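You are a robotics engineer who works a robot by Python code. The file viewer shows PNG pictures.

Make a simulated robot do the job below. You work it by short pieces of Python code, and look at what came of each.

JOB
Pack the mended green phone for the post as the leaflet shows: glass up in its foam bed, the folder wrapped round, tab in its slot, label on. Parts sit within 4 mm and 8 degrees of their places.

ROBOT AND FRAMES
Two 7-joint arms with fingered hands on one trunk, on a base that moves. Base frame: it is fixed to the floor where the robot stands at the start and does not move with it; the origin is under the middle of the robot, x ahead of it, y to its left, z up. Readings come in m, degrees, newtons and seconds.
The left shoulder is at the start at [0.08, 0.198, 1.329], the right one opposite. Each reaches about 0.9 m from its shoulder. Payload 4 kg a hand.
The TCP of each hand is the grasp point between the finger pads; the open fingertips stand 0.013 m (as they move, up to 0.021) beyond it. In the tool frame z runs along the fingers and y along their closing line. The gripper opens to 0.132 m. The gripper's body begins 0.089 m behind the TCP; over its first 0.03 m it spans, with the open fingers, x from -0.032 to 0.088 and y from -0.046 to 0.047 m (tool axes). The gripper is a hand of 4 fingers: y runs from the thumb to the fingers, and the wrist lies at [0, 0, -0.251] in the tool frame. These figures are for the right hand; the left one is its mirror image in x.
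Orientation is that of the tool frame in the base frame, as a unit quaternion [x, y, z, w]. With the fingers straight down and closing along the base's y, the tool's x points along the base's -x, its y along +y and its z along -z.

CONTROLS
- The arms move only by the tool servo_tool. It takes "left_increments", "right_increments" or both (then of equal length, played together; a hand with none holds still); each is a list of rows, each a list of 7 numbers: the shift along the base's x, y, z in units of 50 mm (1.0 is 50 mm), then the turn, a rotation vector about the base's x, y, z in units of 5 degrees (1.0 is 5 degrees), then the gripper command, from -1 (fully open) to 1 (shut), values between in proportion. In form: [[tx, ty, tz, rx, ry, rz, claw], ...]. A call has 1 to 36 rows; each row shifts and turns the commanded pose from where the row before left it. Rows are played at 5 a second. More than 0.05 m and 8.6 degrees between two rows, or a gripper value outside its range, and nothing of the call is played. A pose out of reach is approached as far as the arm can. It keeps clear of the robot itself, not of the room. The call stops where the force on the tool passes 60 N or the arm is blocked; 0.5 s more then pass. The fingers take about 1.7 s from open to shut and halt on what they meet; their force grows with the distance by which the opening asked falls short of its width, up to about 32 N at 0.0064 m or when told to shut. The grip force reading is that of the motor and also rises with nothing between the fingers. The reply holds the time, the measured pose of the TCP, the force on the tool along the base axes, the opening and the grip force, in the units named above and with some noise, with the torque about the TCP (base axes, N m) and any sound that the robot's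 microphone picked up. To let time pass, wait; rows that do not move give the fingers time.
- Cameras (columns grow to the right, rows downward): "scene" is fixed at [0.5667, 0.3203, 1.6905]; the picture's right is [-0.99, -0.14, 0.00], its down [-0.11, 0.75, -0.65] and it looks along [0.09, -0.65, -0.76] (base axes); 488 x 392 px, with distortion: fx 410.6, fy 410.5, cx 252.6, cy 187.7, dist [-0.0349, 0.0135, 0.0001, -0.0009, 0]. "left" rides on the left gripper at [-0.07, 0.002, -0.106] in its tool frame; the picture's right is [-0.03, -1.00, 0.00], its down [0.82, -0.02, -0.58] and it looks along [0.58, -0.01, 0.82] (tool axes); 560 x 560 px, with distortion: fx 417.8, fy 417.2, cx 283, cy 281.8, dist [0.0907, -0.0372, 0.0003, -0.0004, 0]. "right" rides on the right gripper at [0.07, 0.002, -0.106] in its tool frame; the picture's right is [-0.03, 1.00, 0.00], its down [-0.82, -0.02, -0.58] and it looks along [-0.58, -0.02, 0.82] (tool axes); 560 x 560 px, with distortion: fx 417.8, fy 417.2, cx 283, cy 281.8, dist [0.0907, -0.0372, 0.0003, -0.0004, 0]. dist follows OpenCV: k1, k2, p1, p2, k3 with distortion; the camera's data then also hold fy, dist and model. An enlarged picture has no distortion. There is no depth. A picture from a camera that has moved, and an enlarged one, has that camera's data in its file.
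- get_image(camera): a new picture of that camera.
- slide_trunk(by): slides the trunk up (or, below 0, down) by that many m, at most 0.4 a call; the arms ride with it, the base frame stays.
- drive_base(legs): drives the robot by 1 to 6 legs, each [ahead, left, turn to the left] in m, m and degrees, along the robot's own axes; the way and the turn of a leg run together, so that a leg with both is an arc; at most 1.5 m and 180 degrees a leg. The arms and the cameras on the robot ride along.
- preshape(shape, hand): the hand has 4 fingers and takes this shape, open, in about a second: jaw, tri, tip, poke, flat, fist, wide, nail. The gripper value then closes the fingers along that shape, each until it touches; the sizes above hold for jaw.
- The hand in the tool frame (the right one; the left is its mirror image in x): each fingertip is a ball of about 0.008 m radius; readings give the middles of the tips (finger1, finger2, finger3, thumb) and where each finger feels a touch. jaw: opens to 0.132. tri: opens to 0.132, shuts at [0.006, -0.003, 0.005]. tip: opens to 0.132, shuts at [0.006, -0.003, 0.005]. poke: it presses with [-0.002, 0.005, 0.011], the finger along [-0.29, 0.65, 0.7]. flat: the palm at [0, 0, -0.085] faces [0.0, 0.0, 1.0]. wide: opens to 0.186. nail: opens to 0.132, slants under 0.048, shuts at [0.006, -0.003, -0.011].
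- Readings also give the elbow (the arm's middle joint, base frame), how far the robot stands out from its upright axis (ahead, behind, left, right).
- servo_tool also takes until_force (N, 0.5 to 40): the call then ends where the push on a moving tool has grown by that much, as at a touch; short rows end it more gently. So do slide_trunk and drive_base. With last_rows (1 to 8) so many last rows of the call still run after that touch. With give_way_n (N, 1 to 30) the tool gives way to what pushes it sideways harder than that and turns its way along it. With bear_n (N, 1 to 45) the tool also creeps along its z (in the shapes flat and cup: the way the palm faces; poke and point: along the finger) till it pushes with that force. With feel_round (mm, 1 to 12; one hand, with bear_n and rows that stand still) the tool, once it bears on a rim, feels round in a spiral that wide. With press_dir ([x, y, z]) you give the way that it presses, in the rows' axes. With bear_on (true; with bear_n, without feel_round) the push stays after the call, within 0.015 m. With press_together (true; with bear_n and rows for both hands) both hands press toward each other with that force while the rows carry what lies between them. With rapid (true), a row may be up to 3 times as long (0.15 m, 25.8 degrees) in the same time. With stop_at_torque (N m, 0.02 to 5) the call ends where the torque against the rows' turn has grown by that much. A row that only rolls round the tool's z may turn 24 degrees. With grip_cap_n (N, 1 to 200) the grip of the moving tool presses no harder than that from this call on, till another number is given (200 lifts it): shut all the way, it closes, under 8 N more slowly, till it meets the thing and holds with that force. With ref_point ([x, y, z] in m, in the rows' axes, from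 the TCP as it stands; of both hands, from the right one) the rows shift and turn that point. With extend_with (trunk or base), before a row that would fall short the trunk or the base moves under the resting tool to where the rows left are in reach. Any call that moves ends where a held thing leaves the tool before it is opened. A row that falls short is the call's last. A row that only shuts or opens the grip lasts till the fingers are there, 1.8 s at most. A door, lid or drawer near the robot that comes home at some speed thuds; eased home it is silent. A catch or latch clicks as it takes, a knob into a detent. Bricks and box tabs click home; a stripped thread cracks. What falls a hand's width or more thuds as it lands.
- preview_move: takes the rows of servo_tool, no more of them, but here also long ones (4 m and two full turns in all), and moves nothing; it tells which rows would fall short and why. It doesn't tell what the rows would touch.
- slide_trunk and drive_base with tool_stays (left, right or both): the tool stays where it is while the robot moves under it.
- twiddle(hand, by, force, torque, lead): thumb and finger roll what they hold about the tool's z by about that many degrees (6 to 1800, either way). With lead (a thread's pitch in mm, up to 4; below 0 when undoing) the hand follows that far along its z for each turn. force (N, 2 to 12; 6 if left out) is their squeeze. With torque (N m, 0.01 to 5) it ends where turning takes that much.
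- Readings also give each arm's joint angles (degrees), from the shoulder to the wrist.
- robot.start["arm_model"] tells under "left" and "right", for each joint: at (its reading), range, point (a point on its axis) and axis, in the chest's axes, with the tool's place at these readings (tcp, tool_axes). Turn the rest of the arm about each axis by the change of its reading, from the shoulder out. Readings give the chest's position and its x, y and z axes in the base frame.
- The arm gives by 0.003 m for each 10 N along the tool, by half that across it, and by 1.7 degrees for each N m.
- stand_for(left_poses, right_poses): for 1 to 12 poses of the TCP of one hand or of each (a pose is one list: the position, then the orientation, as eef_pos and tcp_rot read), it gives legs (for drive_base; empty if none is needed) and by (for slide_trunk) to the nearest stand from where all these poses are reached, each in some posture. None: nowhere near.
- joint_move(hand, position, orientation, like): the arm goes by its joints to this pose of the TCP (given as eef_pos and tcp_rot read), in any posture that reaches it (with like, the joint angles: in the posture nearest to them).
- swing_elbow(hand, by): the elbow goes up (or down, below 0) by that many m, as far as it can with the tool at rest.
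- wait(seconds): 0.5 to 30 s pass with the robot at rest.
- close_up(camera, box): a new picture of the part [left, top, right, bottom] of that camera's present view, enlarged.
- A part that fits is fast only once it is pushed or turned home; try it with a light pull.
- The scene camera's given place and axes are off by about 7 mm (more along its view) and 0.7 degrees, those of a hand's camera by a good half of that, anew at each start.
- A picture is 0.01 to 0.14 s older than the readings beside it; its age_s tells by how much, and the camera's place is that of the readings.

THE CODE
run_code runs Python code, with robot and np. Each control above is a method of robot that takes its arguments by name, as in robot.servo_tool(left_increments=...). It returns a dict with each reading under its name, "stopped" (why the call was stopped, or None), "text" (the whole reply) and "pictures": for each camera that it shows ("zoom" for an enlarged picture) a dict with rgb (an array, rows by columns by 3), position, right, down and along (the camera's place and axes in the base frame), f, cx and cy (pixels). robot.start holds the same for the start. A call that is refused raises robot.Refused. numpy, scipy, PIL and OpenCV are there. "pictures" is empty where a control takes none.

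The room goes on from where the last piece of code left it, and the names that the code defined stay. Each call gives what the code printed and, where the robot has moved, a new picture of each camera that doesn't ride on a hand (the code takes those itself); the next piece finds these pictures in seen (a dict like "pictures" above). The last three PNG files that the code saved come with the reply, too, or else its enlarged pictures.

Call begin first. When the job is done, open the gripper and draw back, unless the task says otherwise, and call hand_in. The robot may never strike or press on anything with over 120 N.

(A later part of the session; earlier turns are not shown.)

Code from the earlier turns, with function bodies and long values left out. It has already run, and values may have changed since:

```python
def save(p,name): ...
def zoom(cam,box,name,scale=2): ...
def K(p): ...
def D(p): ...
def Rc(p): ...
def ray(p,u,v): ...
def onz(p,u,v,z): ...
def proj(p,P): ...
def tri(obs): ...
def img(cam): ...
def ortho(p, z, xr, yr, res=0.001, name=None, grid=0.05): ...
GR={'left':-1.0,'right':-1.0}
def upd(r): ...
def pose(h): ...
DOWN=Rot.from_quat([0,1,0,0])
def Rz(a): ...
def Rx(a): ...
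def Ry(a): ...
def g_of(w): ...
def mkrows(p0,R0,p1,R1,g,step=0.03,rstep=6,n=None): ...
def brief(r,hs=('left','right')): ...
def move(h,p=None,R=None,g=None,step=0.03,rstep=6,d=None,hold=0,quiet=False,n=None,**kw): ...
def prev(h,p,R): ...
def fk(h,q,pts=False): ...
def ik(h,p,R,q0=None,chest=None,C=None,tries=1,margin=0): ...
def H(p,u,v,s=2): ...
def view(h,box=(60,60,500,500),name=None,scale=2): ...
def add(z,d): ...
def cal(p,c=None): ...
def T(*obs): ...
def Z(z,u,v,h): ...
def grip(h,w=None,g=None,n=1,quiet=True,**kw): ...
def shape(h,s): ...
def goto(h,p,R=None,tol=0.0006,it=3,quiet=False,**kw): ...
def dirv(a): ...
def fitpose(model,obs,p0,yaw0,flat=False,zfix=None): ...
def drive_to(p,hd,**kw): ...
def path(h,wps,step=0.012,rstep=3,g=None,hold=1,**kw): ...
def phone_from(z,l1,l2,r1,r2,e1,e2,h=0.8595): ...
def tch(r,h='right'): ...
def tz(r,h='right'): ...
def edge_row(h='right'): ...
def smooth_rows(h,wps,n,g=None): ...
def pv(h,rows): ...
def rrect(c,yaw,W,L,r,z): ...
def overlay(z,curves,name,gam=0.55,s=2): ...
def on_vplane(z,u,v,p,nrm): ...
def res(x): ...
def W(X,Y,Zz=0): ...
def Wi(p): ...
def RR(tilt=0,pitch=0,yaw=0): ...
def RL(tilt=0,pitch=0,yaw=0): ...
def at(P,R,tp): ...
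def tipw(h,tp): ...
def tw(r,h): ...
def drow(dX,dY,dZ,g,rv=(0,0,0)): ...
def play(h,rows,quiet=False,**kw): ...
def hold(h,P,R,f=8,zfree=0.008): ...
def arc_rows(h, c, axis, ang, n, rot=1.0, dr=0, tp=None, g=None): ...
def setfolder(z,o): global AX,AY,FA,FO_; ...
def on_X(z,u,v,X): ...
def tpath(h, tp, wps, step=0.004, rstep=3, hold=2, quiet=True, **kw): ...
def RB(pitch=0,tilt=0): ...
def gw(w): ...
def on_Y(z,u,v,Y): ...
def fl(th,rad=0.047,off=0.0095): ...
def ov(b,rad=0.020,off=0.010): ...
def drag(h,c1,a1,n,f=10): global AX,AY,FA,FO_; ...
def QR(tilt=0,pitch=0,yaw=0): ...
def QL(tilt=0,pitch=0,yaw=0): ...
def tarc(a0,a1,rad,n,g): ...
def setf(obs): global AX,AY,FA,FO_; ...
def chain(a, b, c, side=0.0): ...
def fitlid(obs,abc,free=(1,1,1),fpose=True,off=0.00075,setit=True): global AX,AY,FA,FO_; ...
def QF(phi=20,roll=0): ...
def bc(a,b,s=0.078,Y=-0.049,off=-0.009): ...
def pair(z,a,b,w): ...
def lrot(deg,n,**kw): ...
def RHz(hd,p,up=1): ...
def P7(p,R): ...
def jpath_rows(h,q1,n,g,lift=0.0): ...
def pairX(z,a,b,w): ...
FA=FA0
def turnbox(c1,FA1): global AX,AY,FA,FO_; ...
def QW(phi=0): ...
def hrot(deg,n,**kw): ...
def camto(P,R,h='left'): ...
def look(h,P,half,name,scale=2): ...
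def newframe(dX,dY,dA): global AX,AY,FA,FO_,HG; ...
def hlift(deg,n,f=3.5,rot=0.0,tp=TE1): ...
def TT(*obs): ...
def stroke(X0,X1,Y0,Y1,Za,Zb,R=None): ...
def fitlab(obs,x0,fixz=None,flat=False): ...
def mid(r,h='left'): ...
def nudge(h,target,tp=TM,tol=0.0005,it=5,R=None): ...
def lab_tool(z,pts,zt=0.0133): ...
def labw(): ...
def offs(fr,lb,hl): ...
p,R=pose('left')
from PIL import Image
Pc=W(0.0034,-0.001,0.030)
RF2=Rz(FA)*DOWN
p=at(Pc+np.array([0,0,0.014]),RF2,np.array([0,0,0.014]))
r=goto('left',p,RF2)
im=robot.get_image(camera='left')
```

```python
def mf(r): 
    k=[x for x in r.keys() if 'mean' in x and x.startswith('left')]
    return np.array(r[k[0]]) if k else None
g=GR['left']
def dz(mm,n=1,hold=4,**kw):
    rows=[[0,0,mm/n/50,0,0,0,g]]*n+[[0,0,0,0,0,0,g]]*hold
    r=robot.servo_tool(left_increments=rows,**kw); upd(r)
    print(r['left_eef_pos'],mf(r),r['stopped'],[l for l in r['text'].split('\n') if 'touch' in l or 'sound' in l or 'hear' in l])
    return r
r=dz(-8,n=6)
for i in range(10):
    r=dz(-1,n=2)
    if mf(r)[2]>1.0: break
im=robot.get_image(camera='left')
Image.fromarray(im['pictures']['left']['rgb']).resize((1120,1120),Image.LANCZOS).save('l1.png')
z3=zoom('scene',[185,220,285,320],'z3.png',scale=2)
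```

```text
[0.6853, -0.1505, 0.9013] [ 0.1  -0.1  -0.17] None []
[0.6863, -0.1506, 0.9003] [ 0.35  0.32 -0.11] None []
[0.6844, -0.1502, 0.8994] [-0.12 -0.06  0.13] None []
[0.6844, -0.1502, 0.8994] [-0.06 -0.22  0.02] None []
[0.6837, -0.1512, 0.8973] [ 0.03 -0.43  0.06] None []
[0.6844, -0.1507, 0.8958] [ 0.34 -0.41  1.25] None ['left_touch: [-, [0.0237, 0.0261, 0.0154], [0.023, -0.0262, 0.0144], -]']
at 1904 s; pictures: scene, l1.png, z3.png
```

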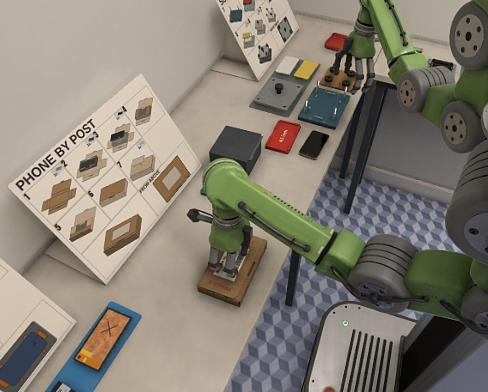

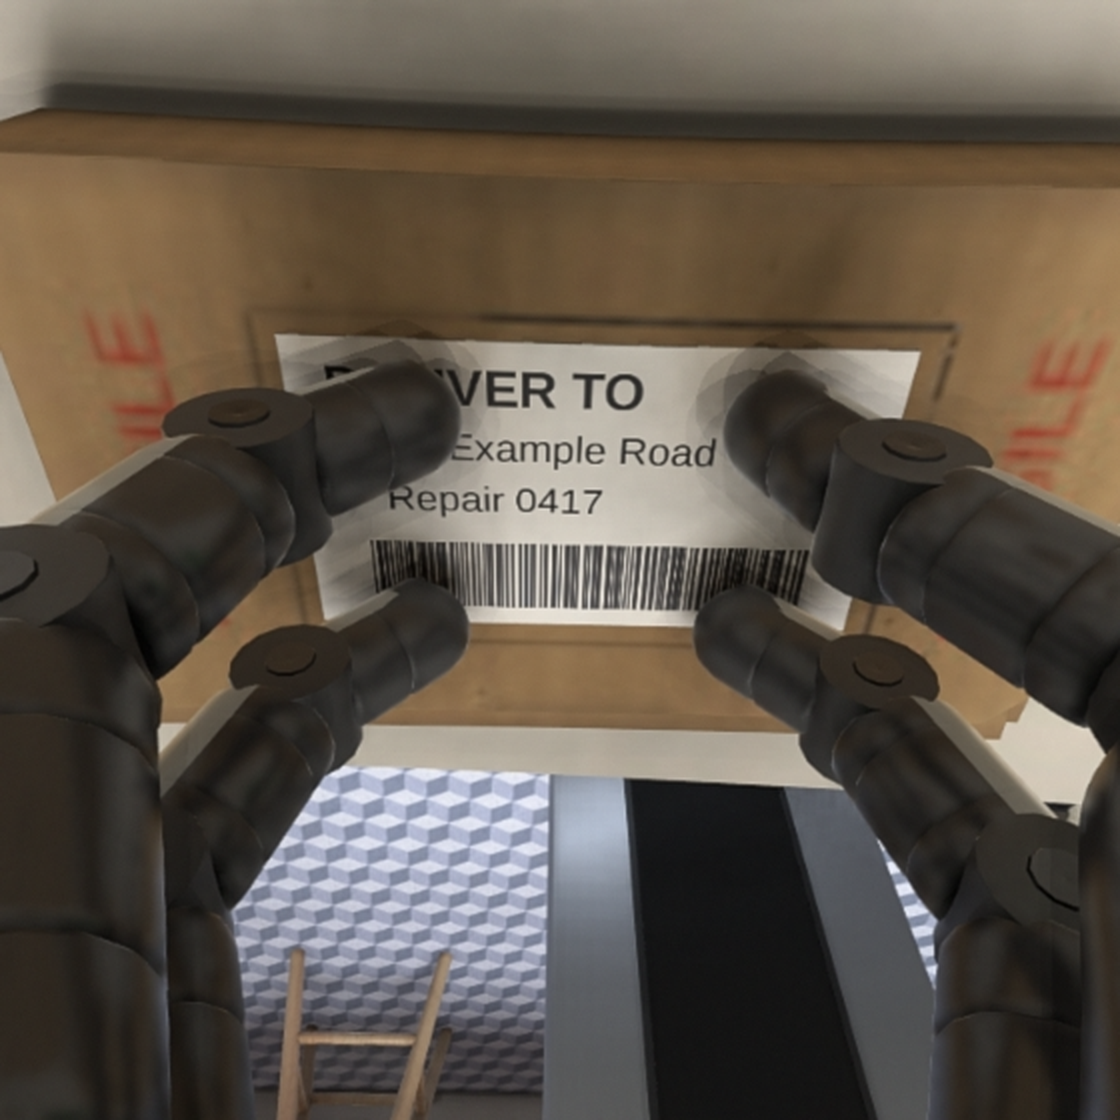

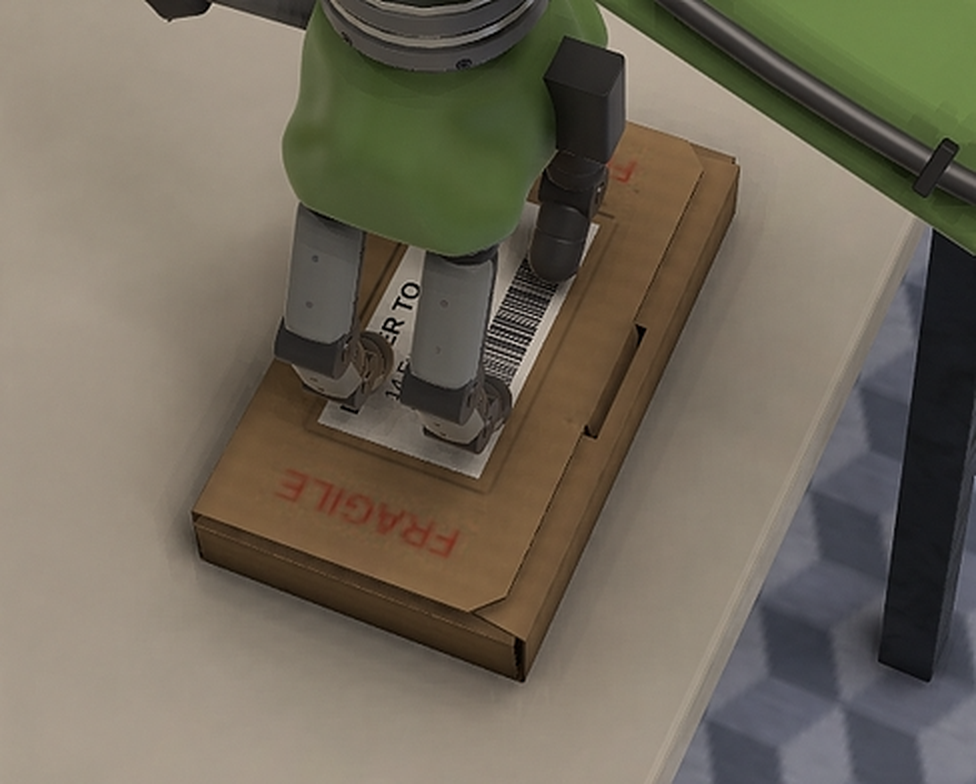

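```python
for i in range(8):
    r=dz(-0.6,n=2)
    if mf(r)[2]>3.0: break
im=robot.get_image(camera='left')
Image.fromarray(im['pictures']['left']['rgb']).resize((1120,1120),Image.LANCZOS).save('l1.png')
z3=zoom('scene',[185,220,285,320],'z3.png',scale=2)
```

```text
[0.6848, -0.1508, 0.8956] [-0.41 -0.2   1.12] None ['left_touch: [-, -, [0.0235, -0.0254, 0.0137], -]']
[0.685, -0.1492, 0.8949] [-0.28  0.32  1.36] None ['left_touch: [[-0.0145, 0.0252, 0.0152], -, [0.0235, -0.0248, 0.0141], -]', 'heard: click']
[0.685, -0.1493, 0.8949] [0.14 0.04 1.01] None ['left_touch: [-, -, [0.0237, -0.0245, 0.0131], -]']
[0.6854, -0.1497, 0.8945] [-0.74 -0.17  3.15] None ['left_touch: [[-0.0188, 0.0259, 0.0148], -, [0.0178, -0.0262, 0.0154], -]']
at 1910 s; pictures: scene, l1.png, z3.png
```

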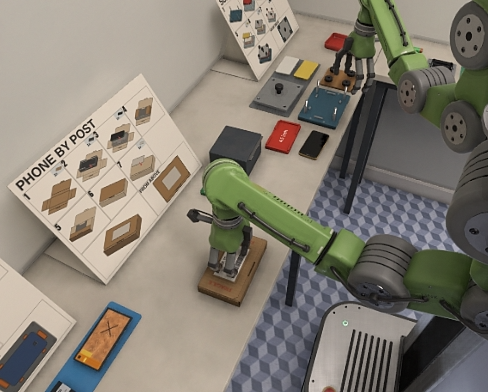

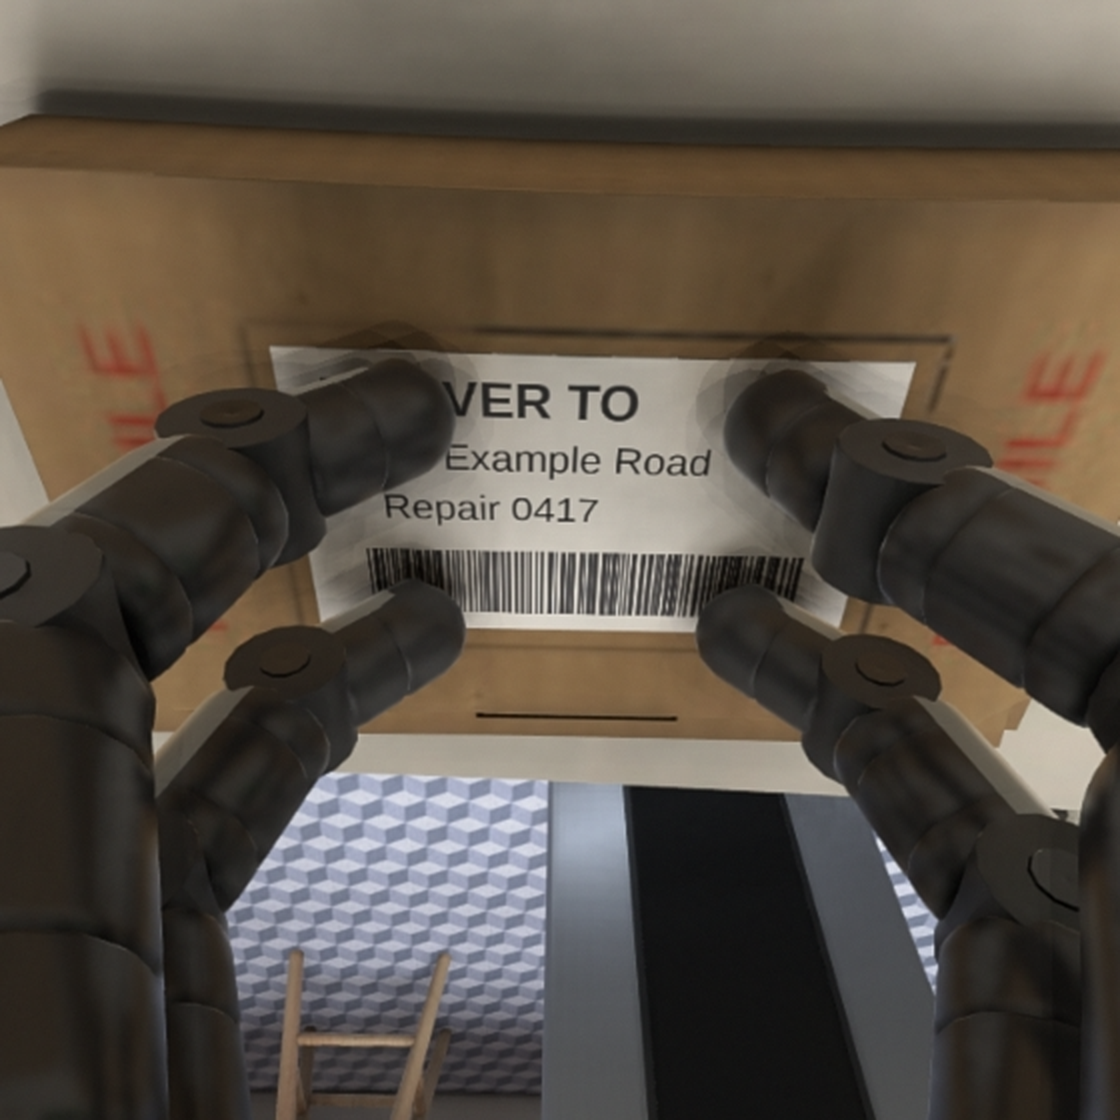

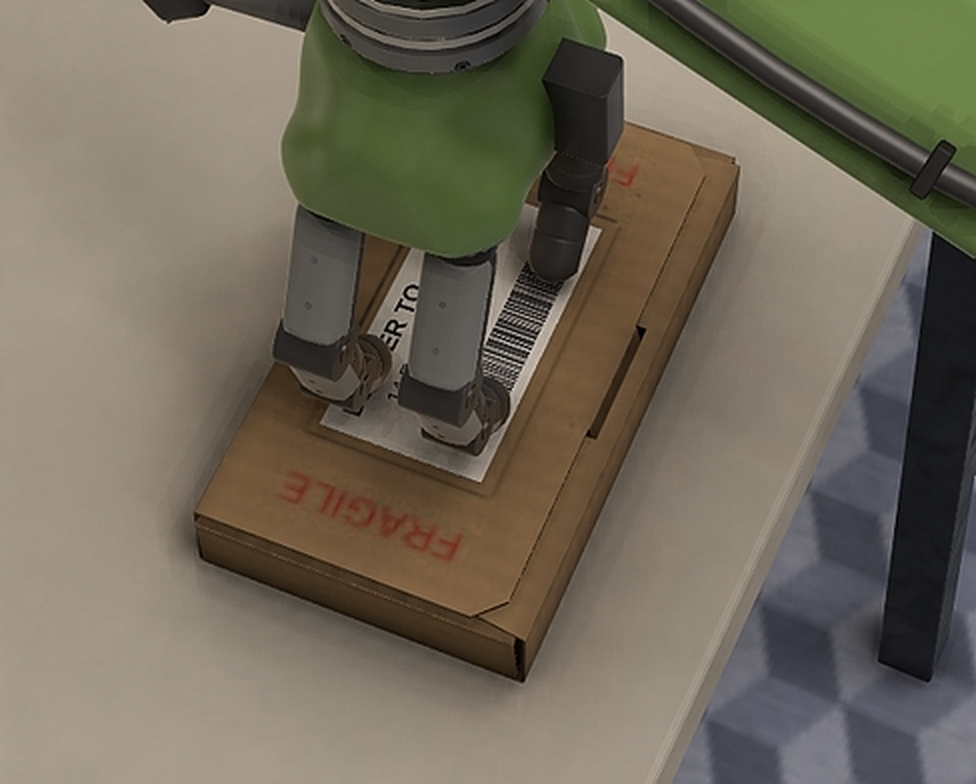

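```python
for i in range(6):
    r=dz(-0.5,n=2)
    if mf(r)[2]>6.0: break
r=robot.wait(seconds=2); upd(r); print(mf(r),[l for l in r['text'].split('\n') if 'touch' in l or 'hear' in l])
z3=zoom('scene',[185,220,285,320],'z2.png',scale=2)
for i in range(9):
    r=dz(0.8,n=2)
r=dz(12,n=4)
im=robot.get_image(camera='left')
Image.fromarray(im['pictures']['left']['rgb']).resize((1120,1120),Image.LANCZOS).save('l1.png')
z3=zoom('scene',[185,220,285,320],'z3.png',scale=2)
```

```text
[0.6852, -0.1493, 0.8942] [ 0.78 -0.5   2.77] None ['left_touch: [-, [0.0164, 0.0256, 0.0146], [0.0169, -0.0248, 0.0142], -]']
[0.6853, -0.1491, 0.8942] [0.48 0.17 2.72] None ['left_touch: [[-0.0193, 0.0248, 0.0147], [0.0184, 0.0245, 0.0155], [0.017, -0.0247, 0.0135], -]']
[0.6852, -0.1491, 0.8941] [0.6  0.16 2.98] None ['left_touch: [[-0.0192, 0.0249, 0.0152], -, [0.0185, -0.025, 0.0142], -]']
[0.6852, -0.1492, 0.8942] [0.57 0.65 3.78] None ['left_touch: [[-0.0192, 0.0258, 0.0152], -, [0.0182, -0.0243, 0.0147], -]']
[0.6851, -0.1492, 0.8941] [0.71 0.77 6.22] None ['left_touch: [[-0.02, 0.0261, 0.0138], [0.0168, 0.0261, 0.0152], [0.0174, -0.0251, 0.0147], -]']
[0.24 0.97 5.95] ['left_touch: [[-0.0205, 0.0253, 0.0144], [0.0166, 0.026, 0.0156], [0.0171, -0.0255, 0.0138], -]']
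[0.6851, -0.1492, 0.8942] [0.61 0.96 4.09] None ['left_touch: [[-0.0198, 0.0252, 0.0139], -, [0.017, -0.0255, 0.0153], -]']
[0.6847, -0.1495, 0.8945] [0.41 0.29 1.92] None ['left_touch: [-, -, [0.0163, -0.027, 0.0157], -]']
[0.6849, -0.1497, 0.8945] [-0.51 -0.12  1.51] None ['left_touch: [[-0.0165, 0.0258, 0.0154], [0.0212, 0.0259, 0.0153], -, -]']
[0.685, -0.1497, 0.8944] [-0.02  0.19  1.25] None ['left_touch: [-, [0.0192, 0.0262, 0.0143], -, -]']
[0.6848, -0.1508, 0.8968] [ 0.31 -0.05  0.25] None ['left_touch: [-, [0.0227, 0.0261, 0.0141], -, -]', 'heard: click']
[0.6844, -0.1494, 0.897] [ 0.11 -0.48  0.23] None []
[0.6843, -0.1509, 0.8975] [-0.05 -0.4  -0.08] None []
[0.685, -0.1504, 0.8981] [ 0.01 -0.15  0.13] None []
[0.6846, -0.1506, 0.8985] [-0.47 -0.03  0.23] None []
[0.6842, -0.1508, 0.9114] [0.15 0.03 0.22] None []
at 1932 s; pictures: scene, z2.png, l1.png, z3.png
```

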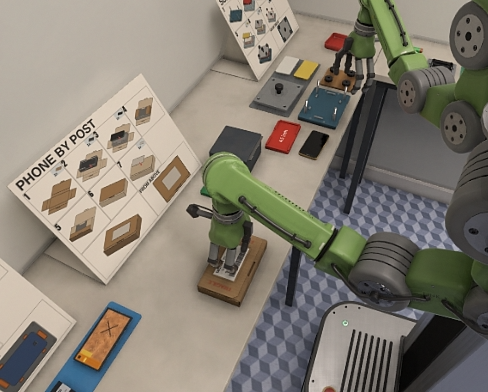

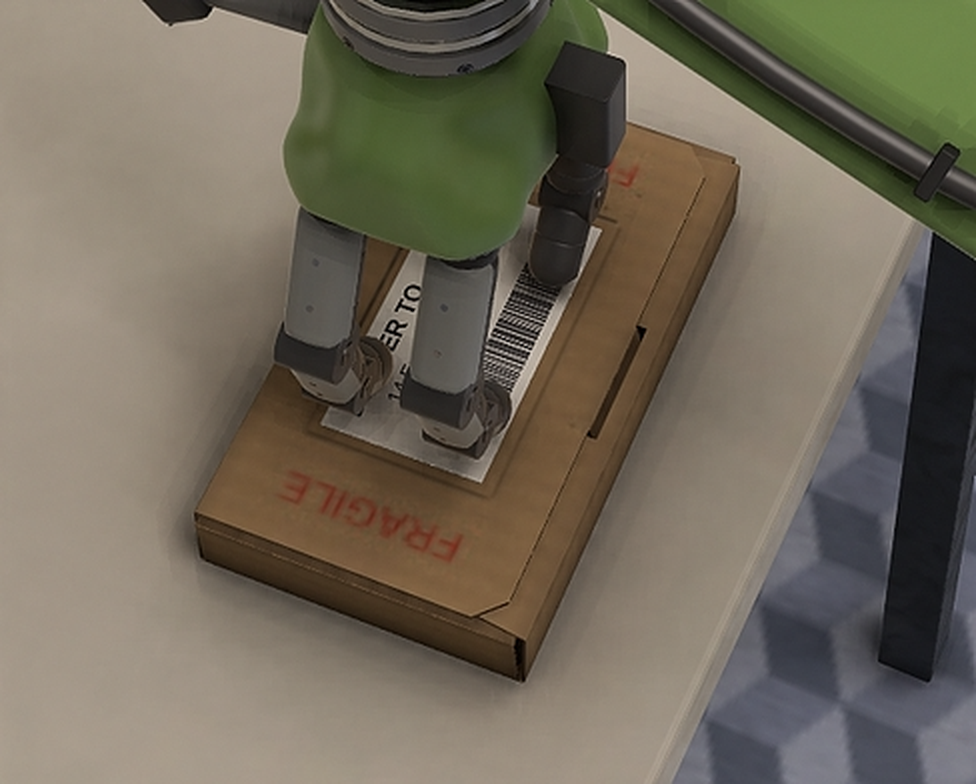

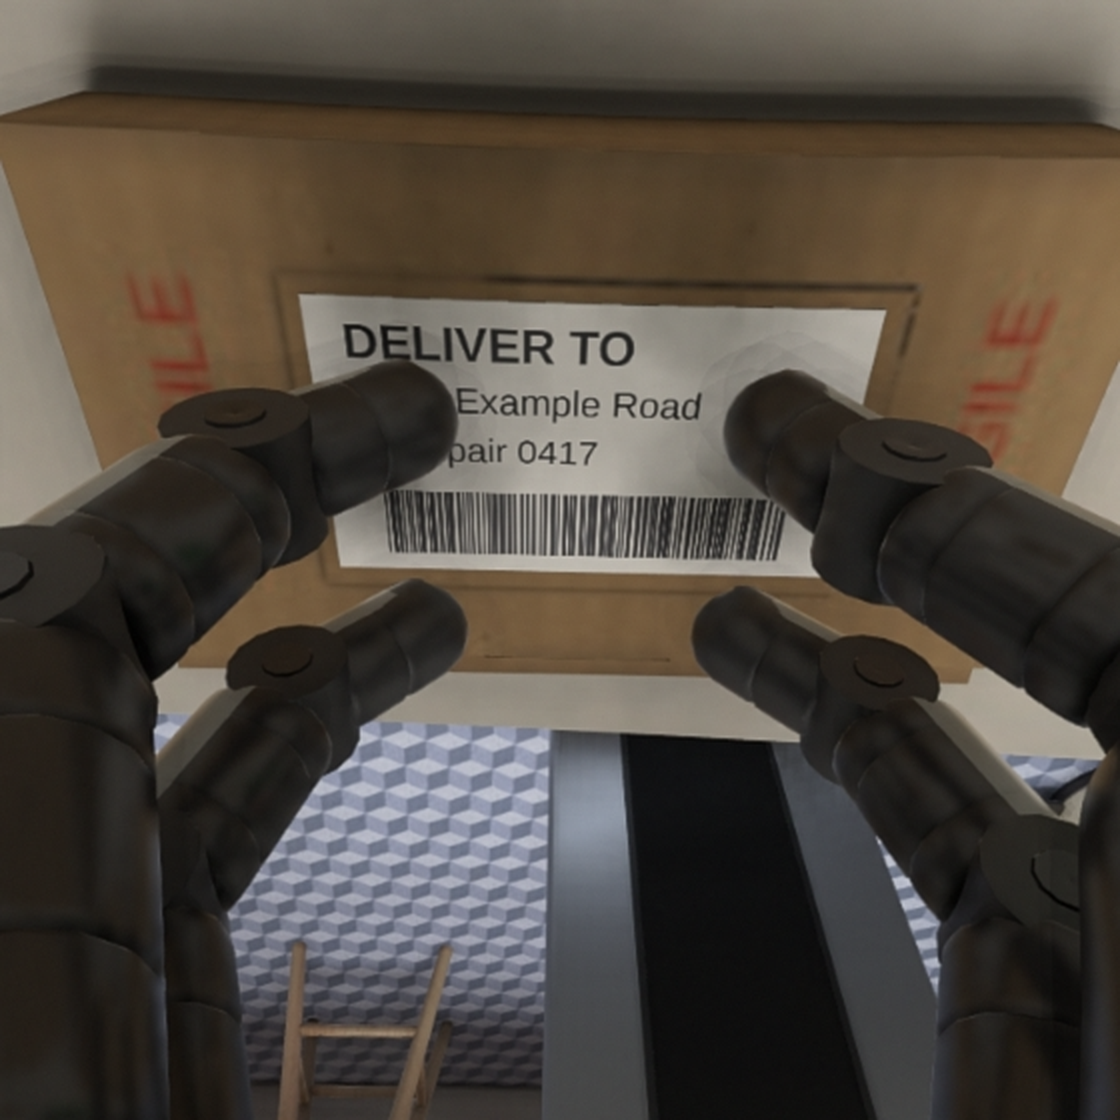

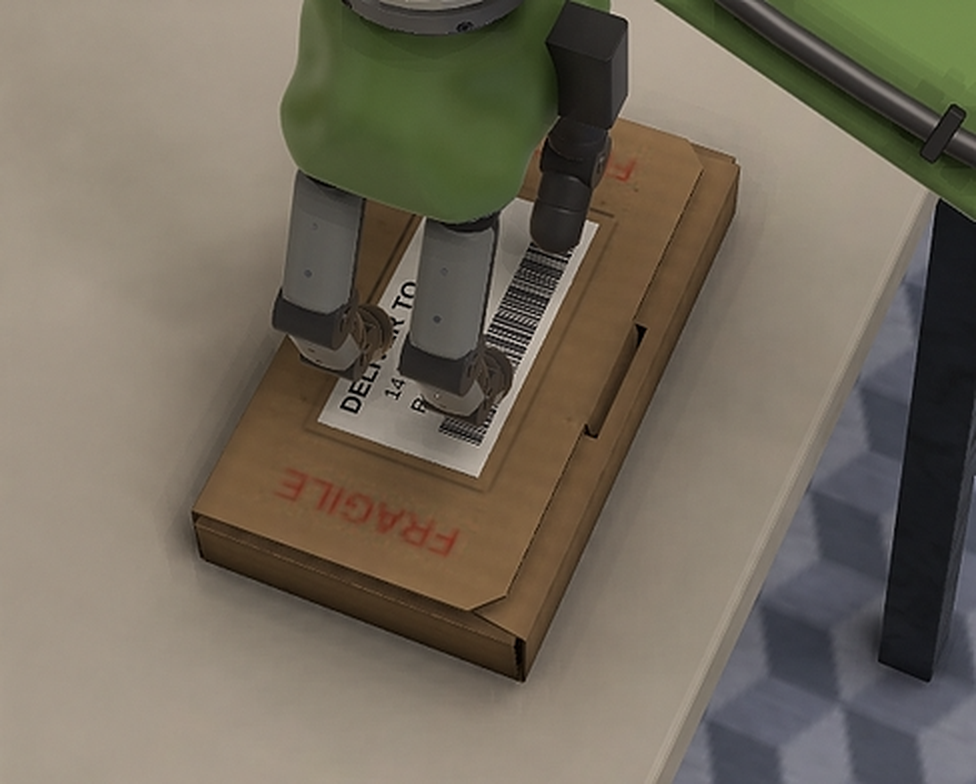

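```python
r=dz(8,n=3,hold=1)
r=grip('left',w=0.014,n=3); g=GR['left']
RT=Rz(FA)*Ry(-10)*DOWN
# check that the tool's +x pair (front, toward robot) is the lower one
print(RT.apply([0.018,0,0.014]),RT.apply([-0.018,0,0.014]))
```

```text
[0.6846, -0.1492, 0.9191] None None []
[-0.0148  0.0037 -0.0169] [ 0.0196 -0.0049 -0.0107]
at 1935 s; pictures: scene
```

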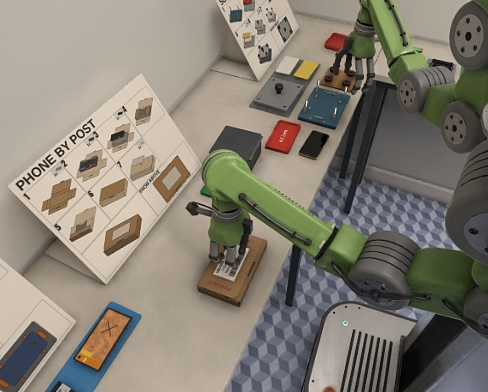

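```python
TN=np.array([0.023,0,0.0145])
p=at(W(-0.037,-0.001,0.045),RT,TN)
r=move('left',p,RT,step=0.008,rstep=2,hold=1,quiet=True)
p=at(W(-0.037,-0.001,0.037),RT,TN)
r=goto('left',p,RT)
im=robot.get_image(camera='left')
Image.fromarray(im['pictures']['left']['rgb']).resize((1120,1120),Image.LANCZOS).save('l1.png')
z3=zoom('scene',[215,245,275,305],'z3.png',scale=2)
```

```text
t=1937.6 stop=None
 left p=[ 0.6652 -0.145   0.907 ] q=[ 0.121  0.989 -0.01   0.088] F=[0.1, 0.0, -0.4] M=[0.0, 0.02, -0.03] w=0.0134 gf=0.0
  # left joints allow a turn about the tool's z of: [60.0, -310.0]
at 1938 s; pictures: scene, l1.png, z3.png
```

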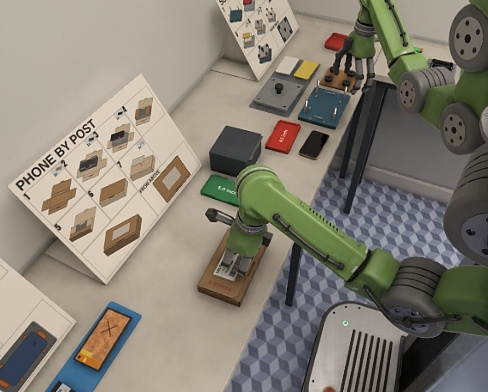

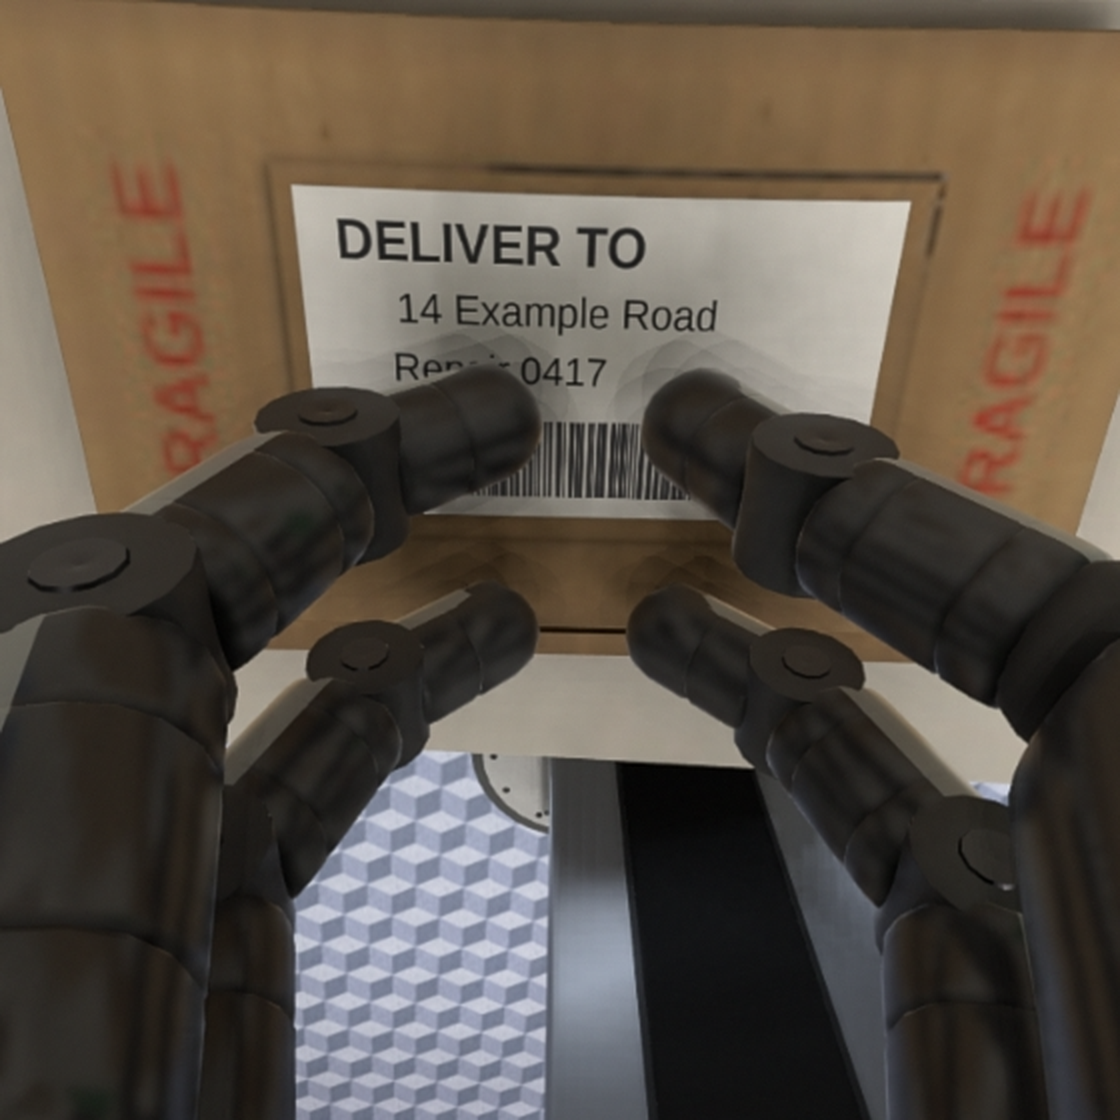

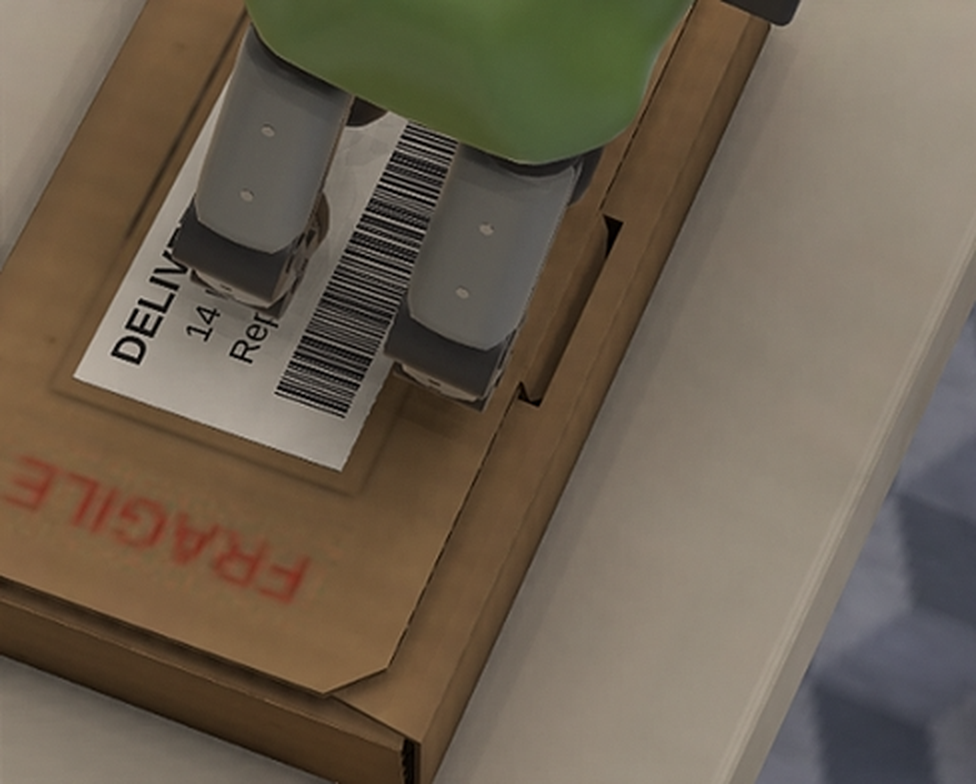

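```python
r=dz(-3,n=3)
for i in range(24):
    r=dz(-0.6,n=2)
    if mf(r)[2]>8.0: break
z3=zoom('scene',[215,245,275,305],'z2.png',scale=2)
```

```text
[0.666, -0.1443, 0.9027] [ 0.34 -0.15  0.1 ] None []
[0.6649, -0.1442, 0.903] [-0.18 -0.04 -0.11] None []
[0.6645, -0.1444, 0.9026] [-0.07  0.19 -0.13] None []
[0.6657, -0.1445, 0.9016] [-0.08  0.1   0.08] None []
[0.6652, -0.1441, 0.9006] [ 0.15 -0.27  0.1 ] None []
[0.6651, -0.1441, 0.9006] [ 0.08 -0.2  -0.28] None []
[0.6648, -0.1443, 0.9001] [-0.13 -0.02 -0.11] None []
[0.6659, -0.1437, 0.8995] [-0.32 -0.17  0.58] None ['heard: click']
[0.6656, -0.1438, 0.8991] [-0.27  0.2   0.85] None ['left_touch: [-, -, [0.0231, -0.014, 0.0143], -]']
[0.6652, -0.1444, 0.8973] [0.38 0.36 1.2 ] None ['left_touch: [-, -, [0.0228, -0.013, 0.0149], -]']
[0.6655, -0.1445, 0.8974] [-0.57 -0.26  1.03] None ['left_touch: [-, -, [0.0229, -0.0146, 0.0138], -]']
[0.6655, -0.1446, 0.8975] [0.12 0.1  0.49] None ['left_touch: [-, [0.0232, 0.013, 0.0132], -, -]']
[0.6654, -0.1448, 0.8973] [ 0.11 -0.24  0.89] None ['left_touch: [-, [0.0233, 0.0132, 0.0138], -, -]']
[0.6656, -0.1446, 0.8973] [-0.36 -0.53  2.49] None ['left_touch: [-, [0.0231, 0.0139, 0.0153], [0.0228, -0.0141, 0.0153], -]']
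[0.6658, -0.1443, 0.897] [0.84 0.31 3.46] None ['left_touch: [-, [0.0231, 0.0144, 0.0149], [0.0233, -0.0141, 0.0141], -]']
[0.6655, -0.1447, 0.8973] [ 0.19 -0.23  3.1 ] None ['left_touch: [-, [0.0232, 0.0137, 0.014], [0.0238, -0.014, 0.0145], -]']
[0.6654, -0.145, 0.8974] [-0.11  0.16  5.76] None ['left_touch: [-, [0.023, 0.0139, 0.014], [0.0227, -0.0124, 0.014], -]']
[0.6655, -0.1444, 0.8973] [ 0.54 -0.06  7.17] None ['left_touch: [-, [0.0226, 0.0127, 0.0136], [0.0228, -0.0142, 0.0138], -]']
[0.6653, -0.1452, 0.8973] [-0.18  0.42  7.08] None ['left_touch: [-, [0.0229, 0.014, 0.0132], [0.0227, -0.013, 0.0141], -]']
[0.6655, -0.1449, 0.8972] [-1.5  -0.18  8.94] None ['left_touch: [-, [0.023, 0.0145, 0.014], [0.0234, -0.0129, 0.0144], -]']
at 1965 s; pictures: scene, z2.png
```

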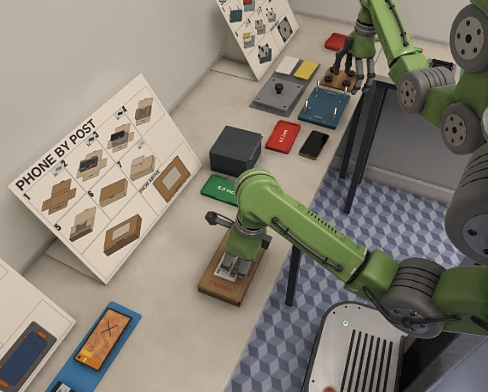

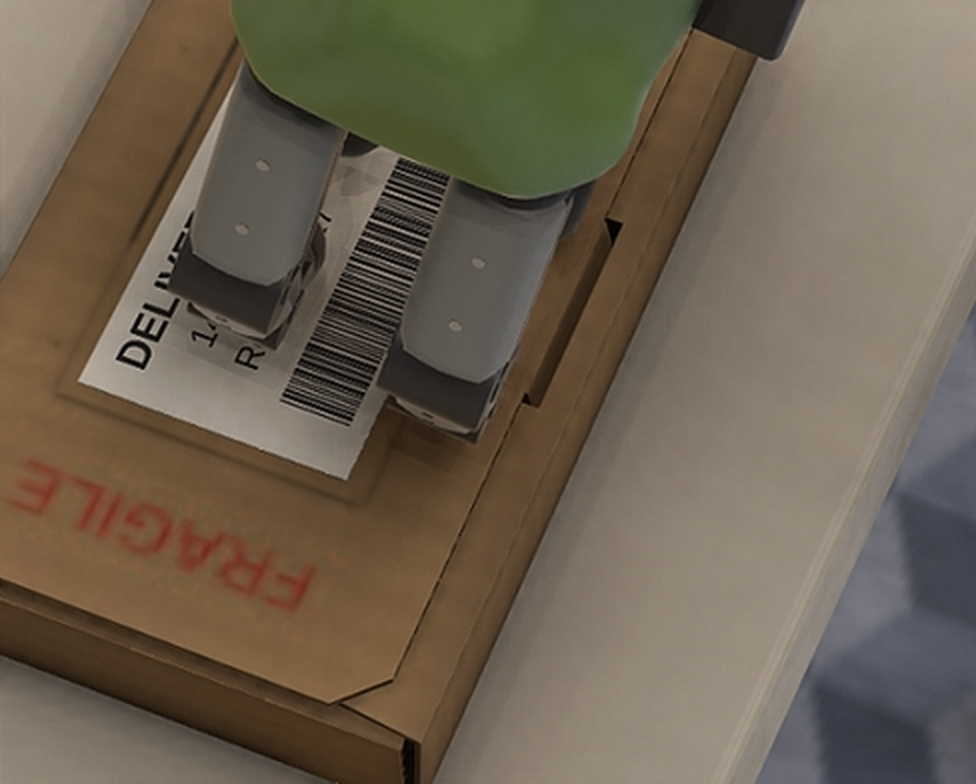

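```python
for i in range(18):
    r=dz(0.6,n=2)
r=dz(15,n=5)
z3=zoom('scene',[215,245,275,305],'z2.png',scale=2)
im=robot.get_image(camera='left')
Image.fromarray(im['pictures']['left']['rgb']).resize((1120,1120),Image.LANCZOS).save('l1.png')
```

```text
[0.6658, -0.145, 0.8972] [-2.2  1.2  8.1] None ['left_touch: [-, [0.0227, 0.0142, 0.0141], [0.0226, -0.0142, 0.0137], -]']
[0.6657, -0.1445, 0.8977] [0.09 0.74 8.06] None ['left_touch: [-, [0.023, 0.0134, 0.0158], [0.0227, -0.0137, 0.0149], -]']
[0.6658, -0.1444, 0.8972] [0.16 0.41 7.22] None ['left_touch: [-, [0.0231, 0.0138, 0.0135], [0.0229, -0.0141, 0.0145], -]']
[0.6656, -0.1449, 0.8972] [0.   0.88 5.88] None ['left_touch: [-, -, [0.0223, -0.0149, 0.0153], -]']
[0.6657, -0.1448, 0.8971] [ 0.26 -0.1   5.02] None ['left_touch: [-, -, [0.0228, -0.0142, 0.0138], -]']
[0.6656, -0.145, 0.8975] [0.3  0.82 3.79] None ['left_touch: [-, -, [0.0232, -0.0144, 0.0136], -]']
[0.6657, -0.1449, 0.8976] [0.54 0.22 2.13] None ['left_touch: [-, -, [0.0224, -0.0142, 0.014], -]']
[0.6655, -0.1451, 0.8975] [ 0.86 -0.23  2.5 ] None ['left_touch: [-, -, [0.0229, -0.0134, 0.0138], -]']
[0.6655, -0.1437, 0.8979] [-0.07 -0.43  0.52] None ['left_touch: [-, -, [0.0226, -0.0134, 0.015], -]']
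[0.6658, -0.144, 0.8984] [-0.25 -0.03  0.62] None ['left_touch: [-, -, [0.0234, -0.0138, 0.014], -]']
[0.6654, -0.1444, 0.9012] [-0.09  0.16  0.18] None []
[0.6655, -0.1444, 0.9012] [ 0.11 -0.22  0.07] None []
[0.6672, -0.1448, 0.8999] [-0.17 -0.13 -0.07] None []
[0.6668, -0.145, 0.9004] [ 0.18 -0.03  0.  ] None []
[0.6665, -0.1451, 0.9012] [-0.05 -0.01  0.07] None []
[0.6665, -0.1451, 0.9012] [0.34 0.42 0.  ] None []
[0.6656, -0.1431, 0.9017] [0.1  0.09 0.33] None []
[0.6675, -0.1431, 0.9023] [ 0.45 -0.19 -0.01] None []
[0.6653, -0.1439, 0.9173] [-0.12 -0.13  0.08] None []
at 1991 s; pictures: scene, z2.png, l1.png
```

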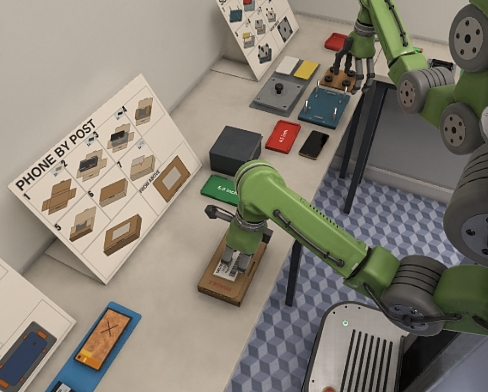

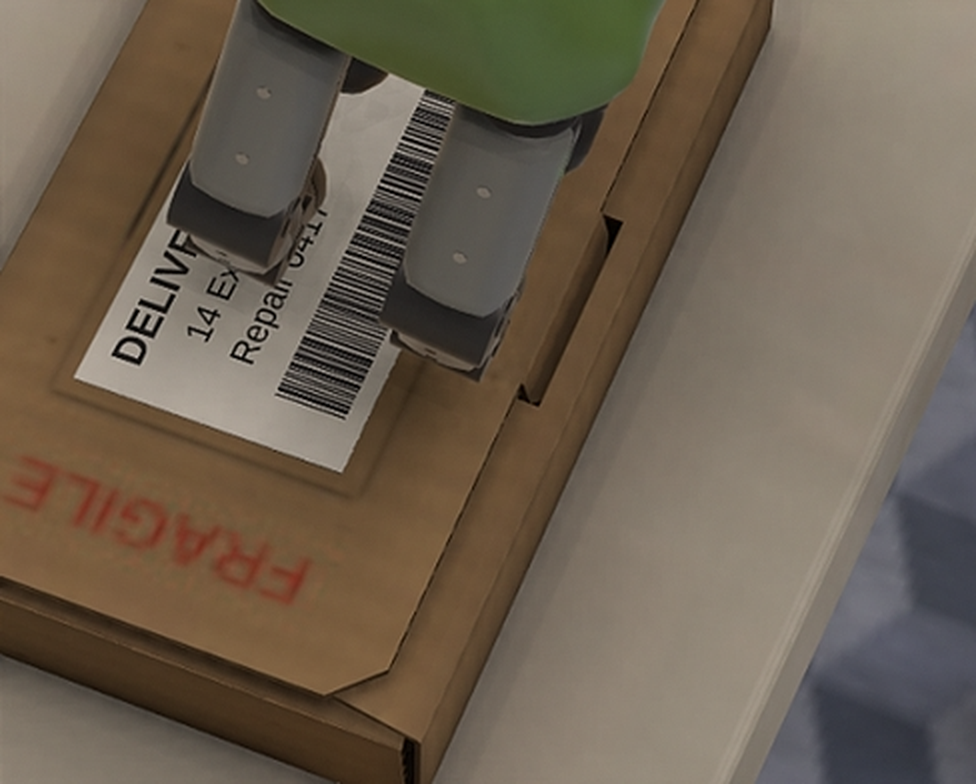

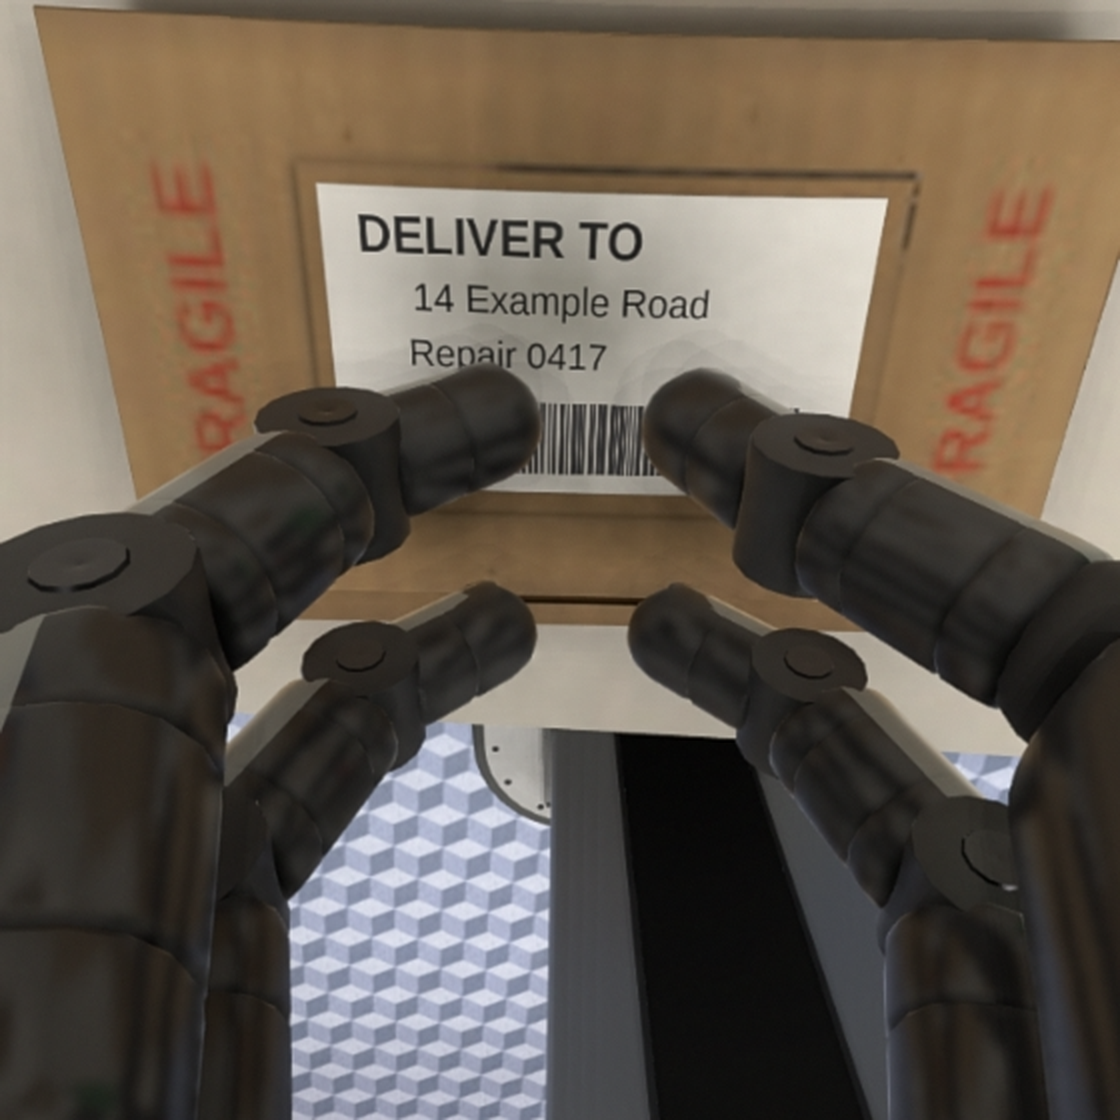

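```python
r=dz(50,n=5,hold=1)
def snap(box=[215,245,275,305]):
    r=robot.close_up(camera='scene',box=box)
    return r['pictures']['zoom']['rgb'].copy()
S=[snap()]
for i in range(2):
    r=robot.wait(seconds=30); upd(r); print(r['t'] if 't' in r else '',[l for l in r['text'].split('\n') if 'hear' in l])
    S.append(snap())
print(S[0].shape)
H=S[0].shape[0]
crop=[s[int(H*0.45):,:int(s.shape[1]*0.7)] for s in S]
Image.fromarray(np.hstack(crop)).resize((crop[0].shape[1]*3*2//1,crop[0].shape[0]*2),Image.LANCZOS).save('cmp.png')
```

```text
[0.6645, -0.144, 0.9682] None None []
2022.0 []
2052.0 []
(392, 488, 3)
at 2052 s; pictures: scene
```

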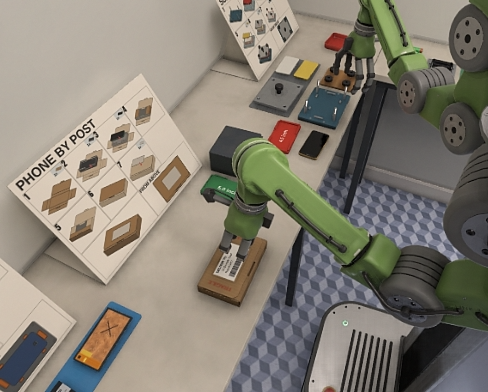

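```python
import cv2,os
def sh(a,b,box):
    x0,y0,x1,y1=box
    A=cv2.cvtColor(a,cv2.COLOR_RGB2GRAY)[y0:y1,x0:x1].astype(np.float32);B=cv2.cvtColor(b,cv2.COLOR_RGB2GRAY)[y0:y1,x0:x1].astype(np.float32)
    w=np.eye(2,3,dtype=np.float32)
    cc,w=cv2.findTransformECC(A,B,w,cv2.MOTION_TRANSLATION,(3,200,1e-6),None,3)
    return np.round(w[:,2],2),round(cc,3)
for k in (1,2):
    print(sh(S[0],S[k],(130,170,200,250)), sh(S[0],S[k],(190,360,240,392)))
Image.fromarray(S[2]).resize((976,784),Image.LANCZOS).save('z2.png')
im=robot.get_image(camera='left')
Image.fromarray(im['pictures']['left']['rgb']).resize((1120,1120),Image.LANCZOS).save('l1.png')
```

```text
(array([-0., -0.], dtype=float32), 1.0) (array([-0.  , -0.02], dtype=float32), 1.0)
(array([-0.01, -0.01], dtype=float32), 1.0) (array([-0.  ,  0.02], dtype=float32), 1.0)
at 2052 s; pictures: z2.png, l1.png
```

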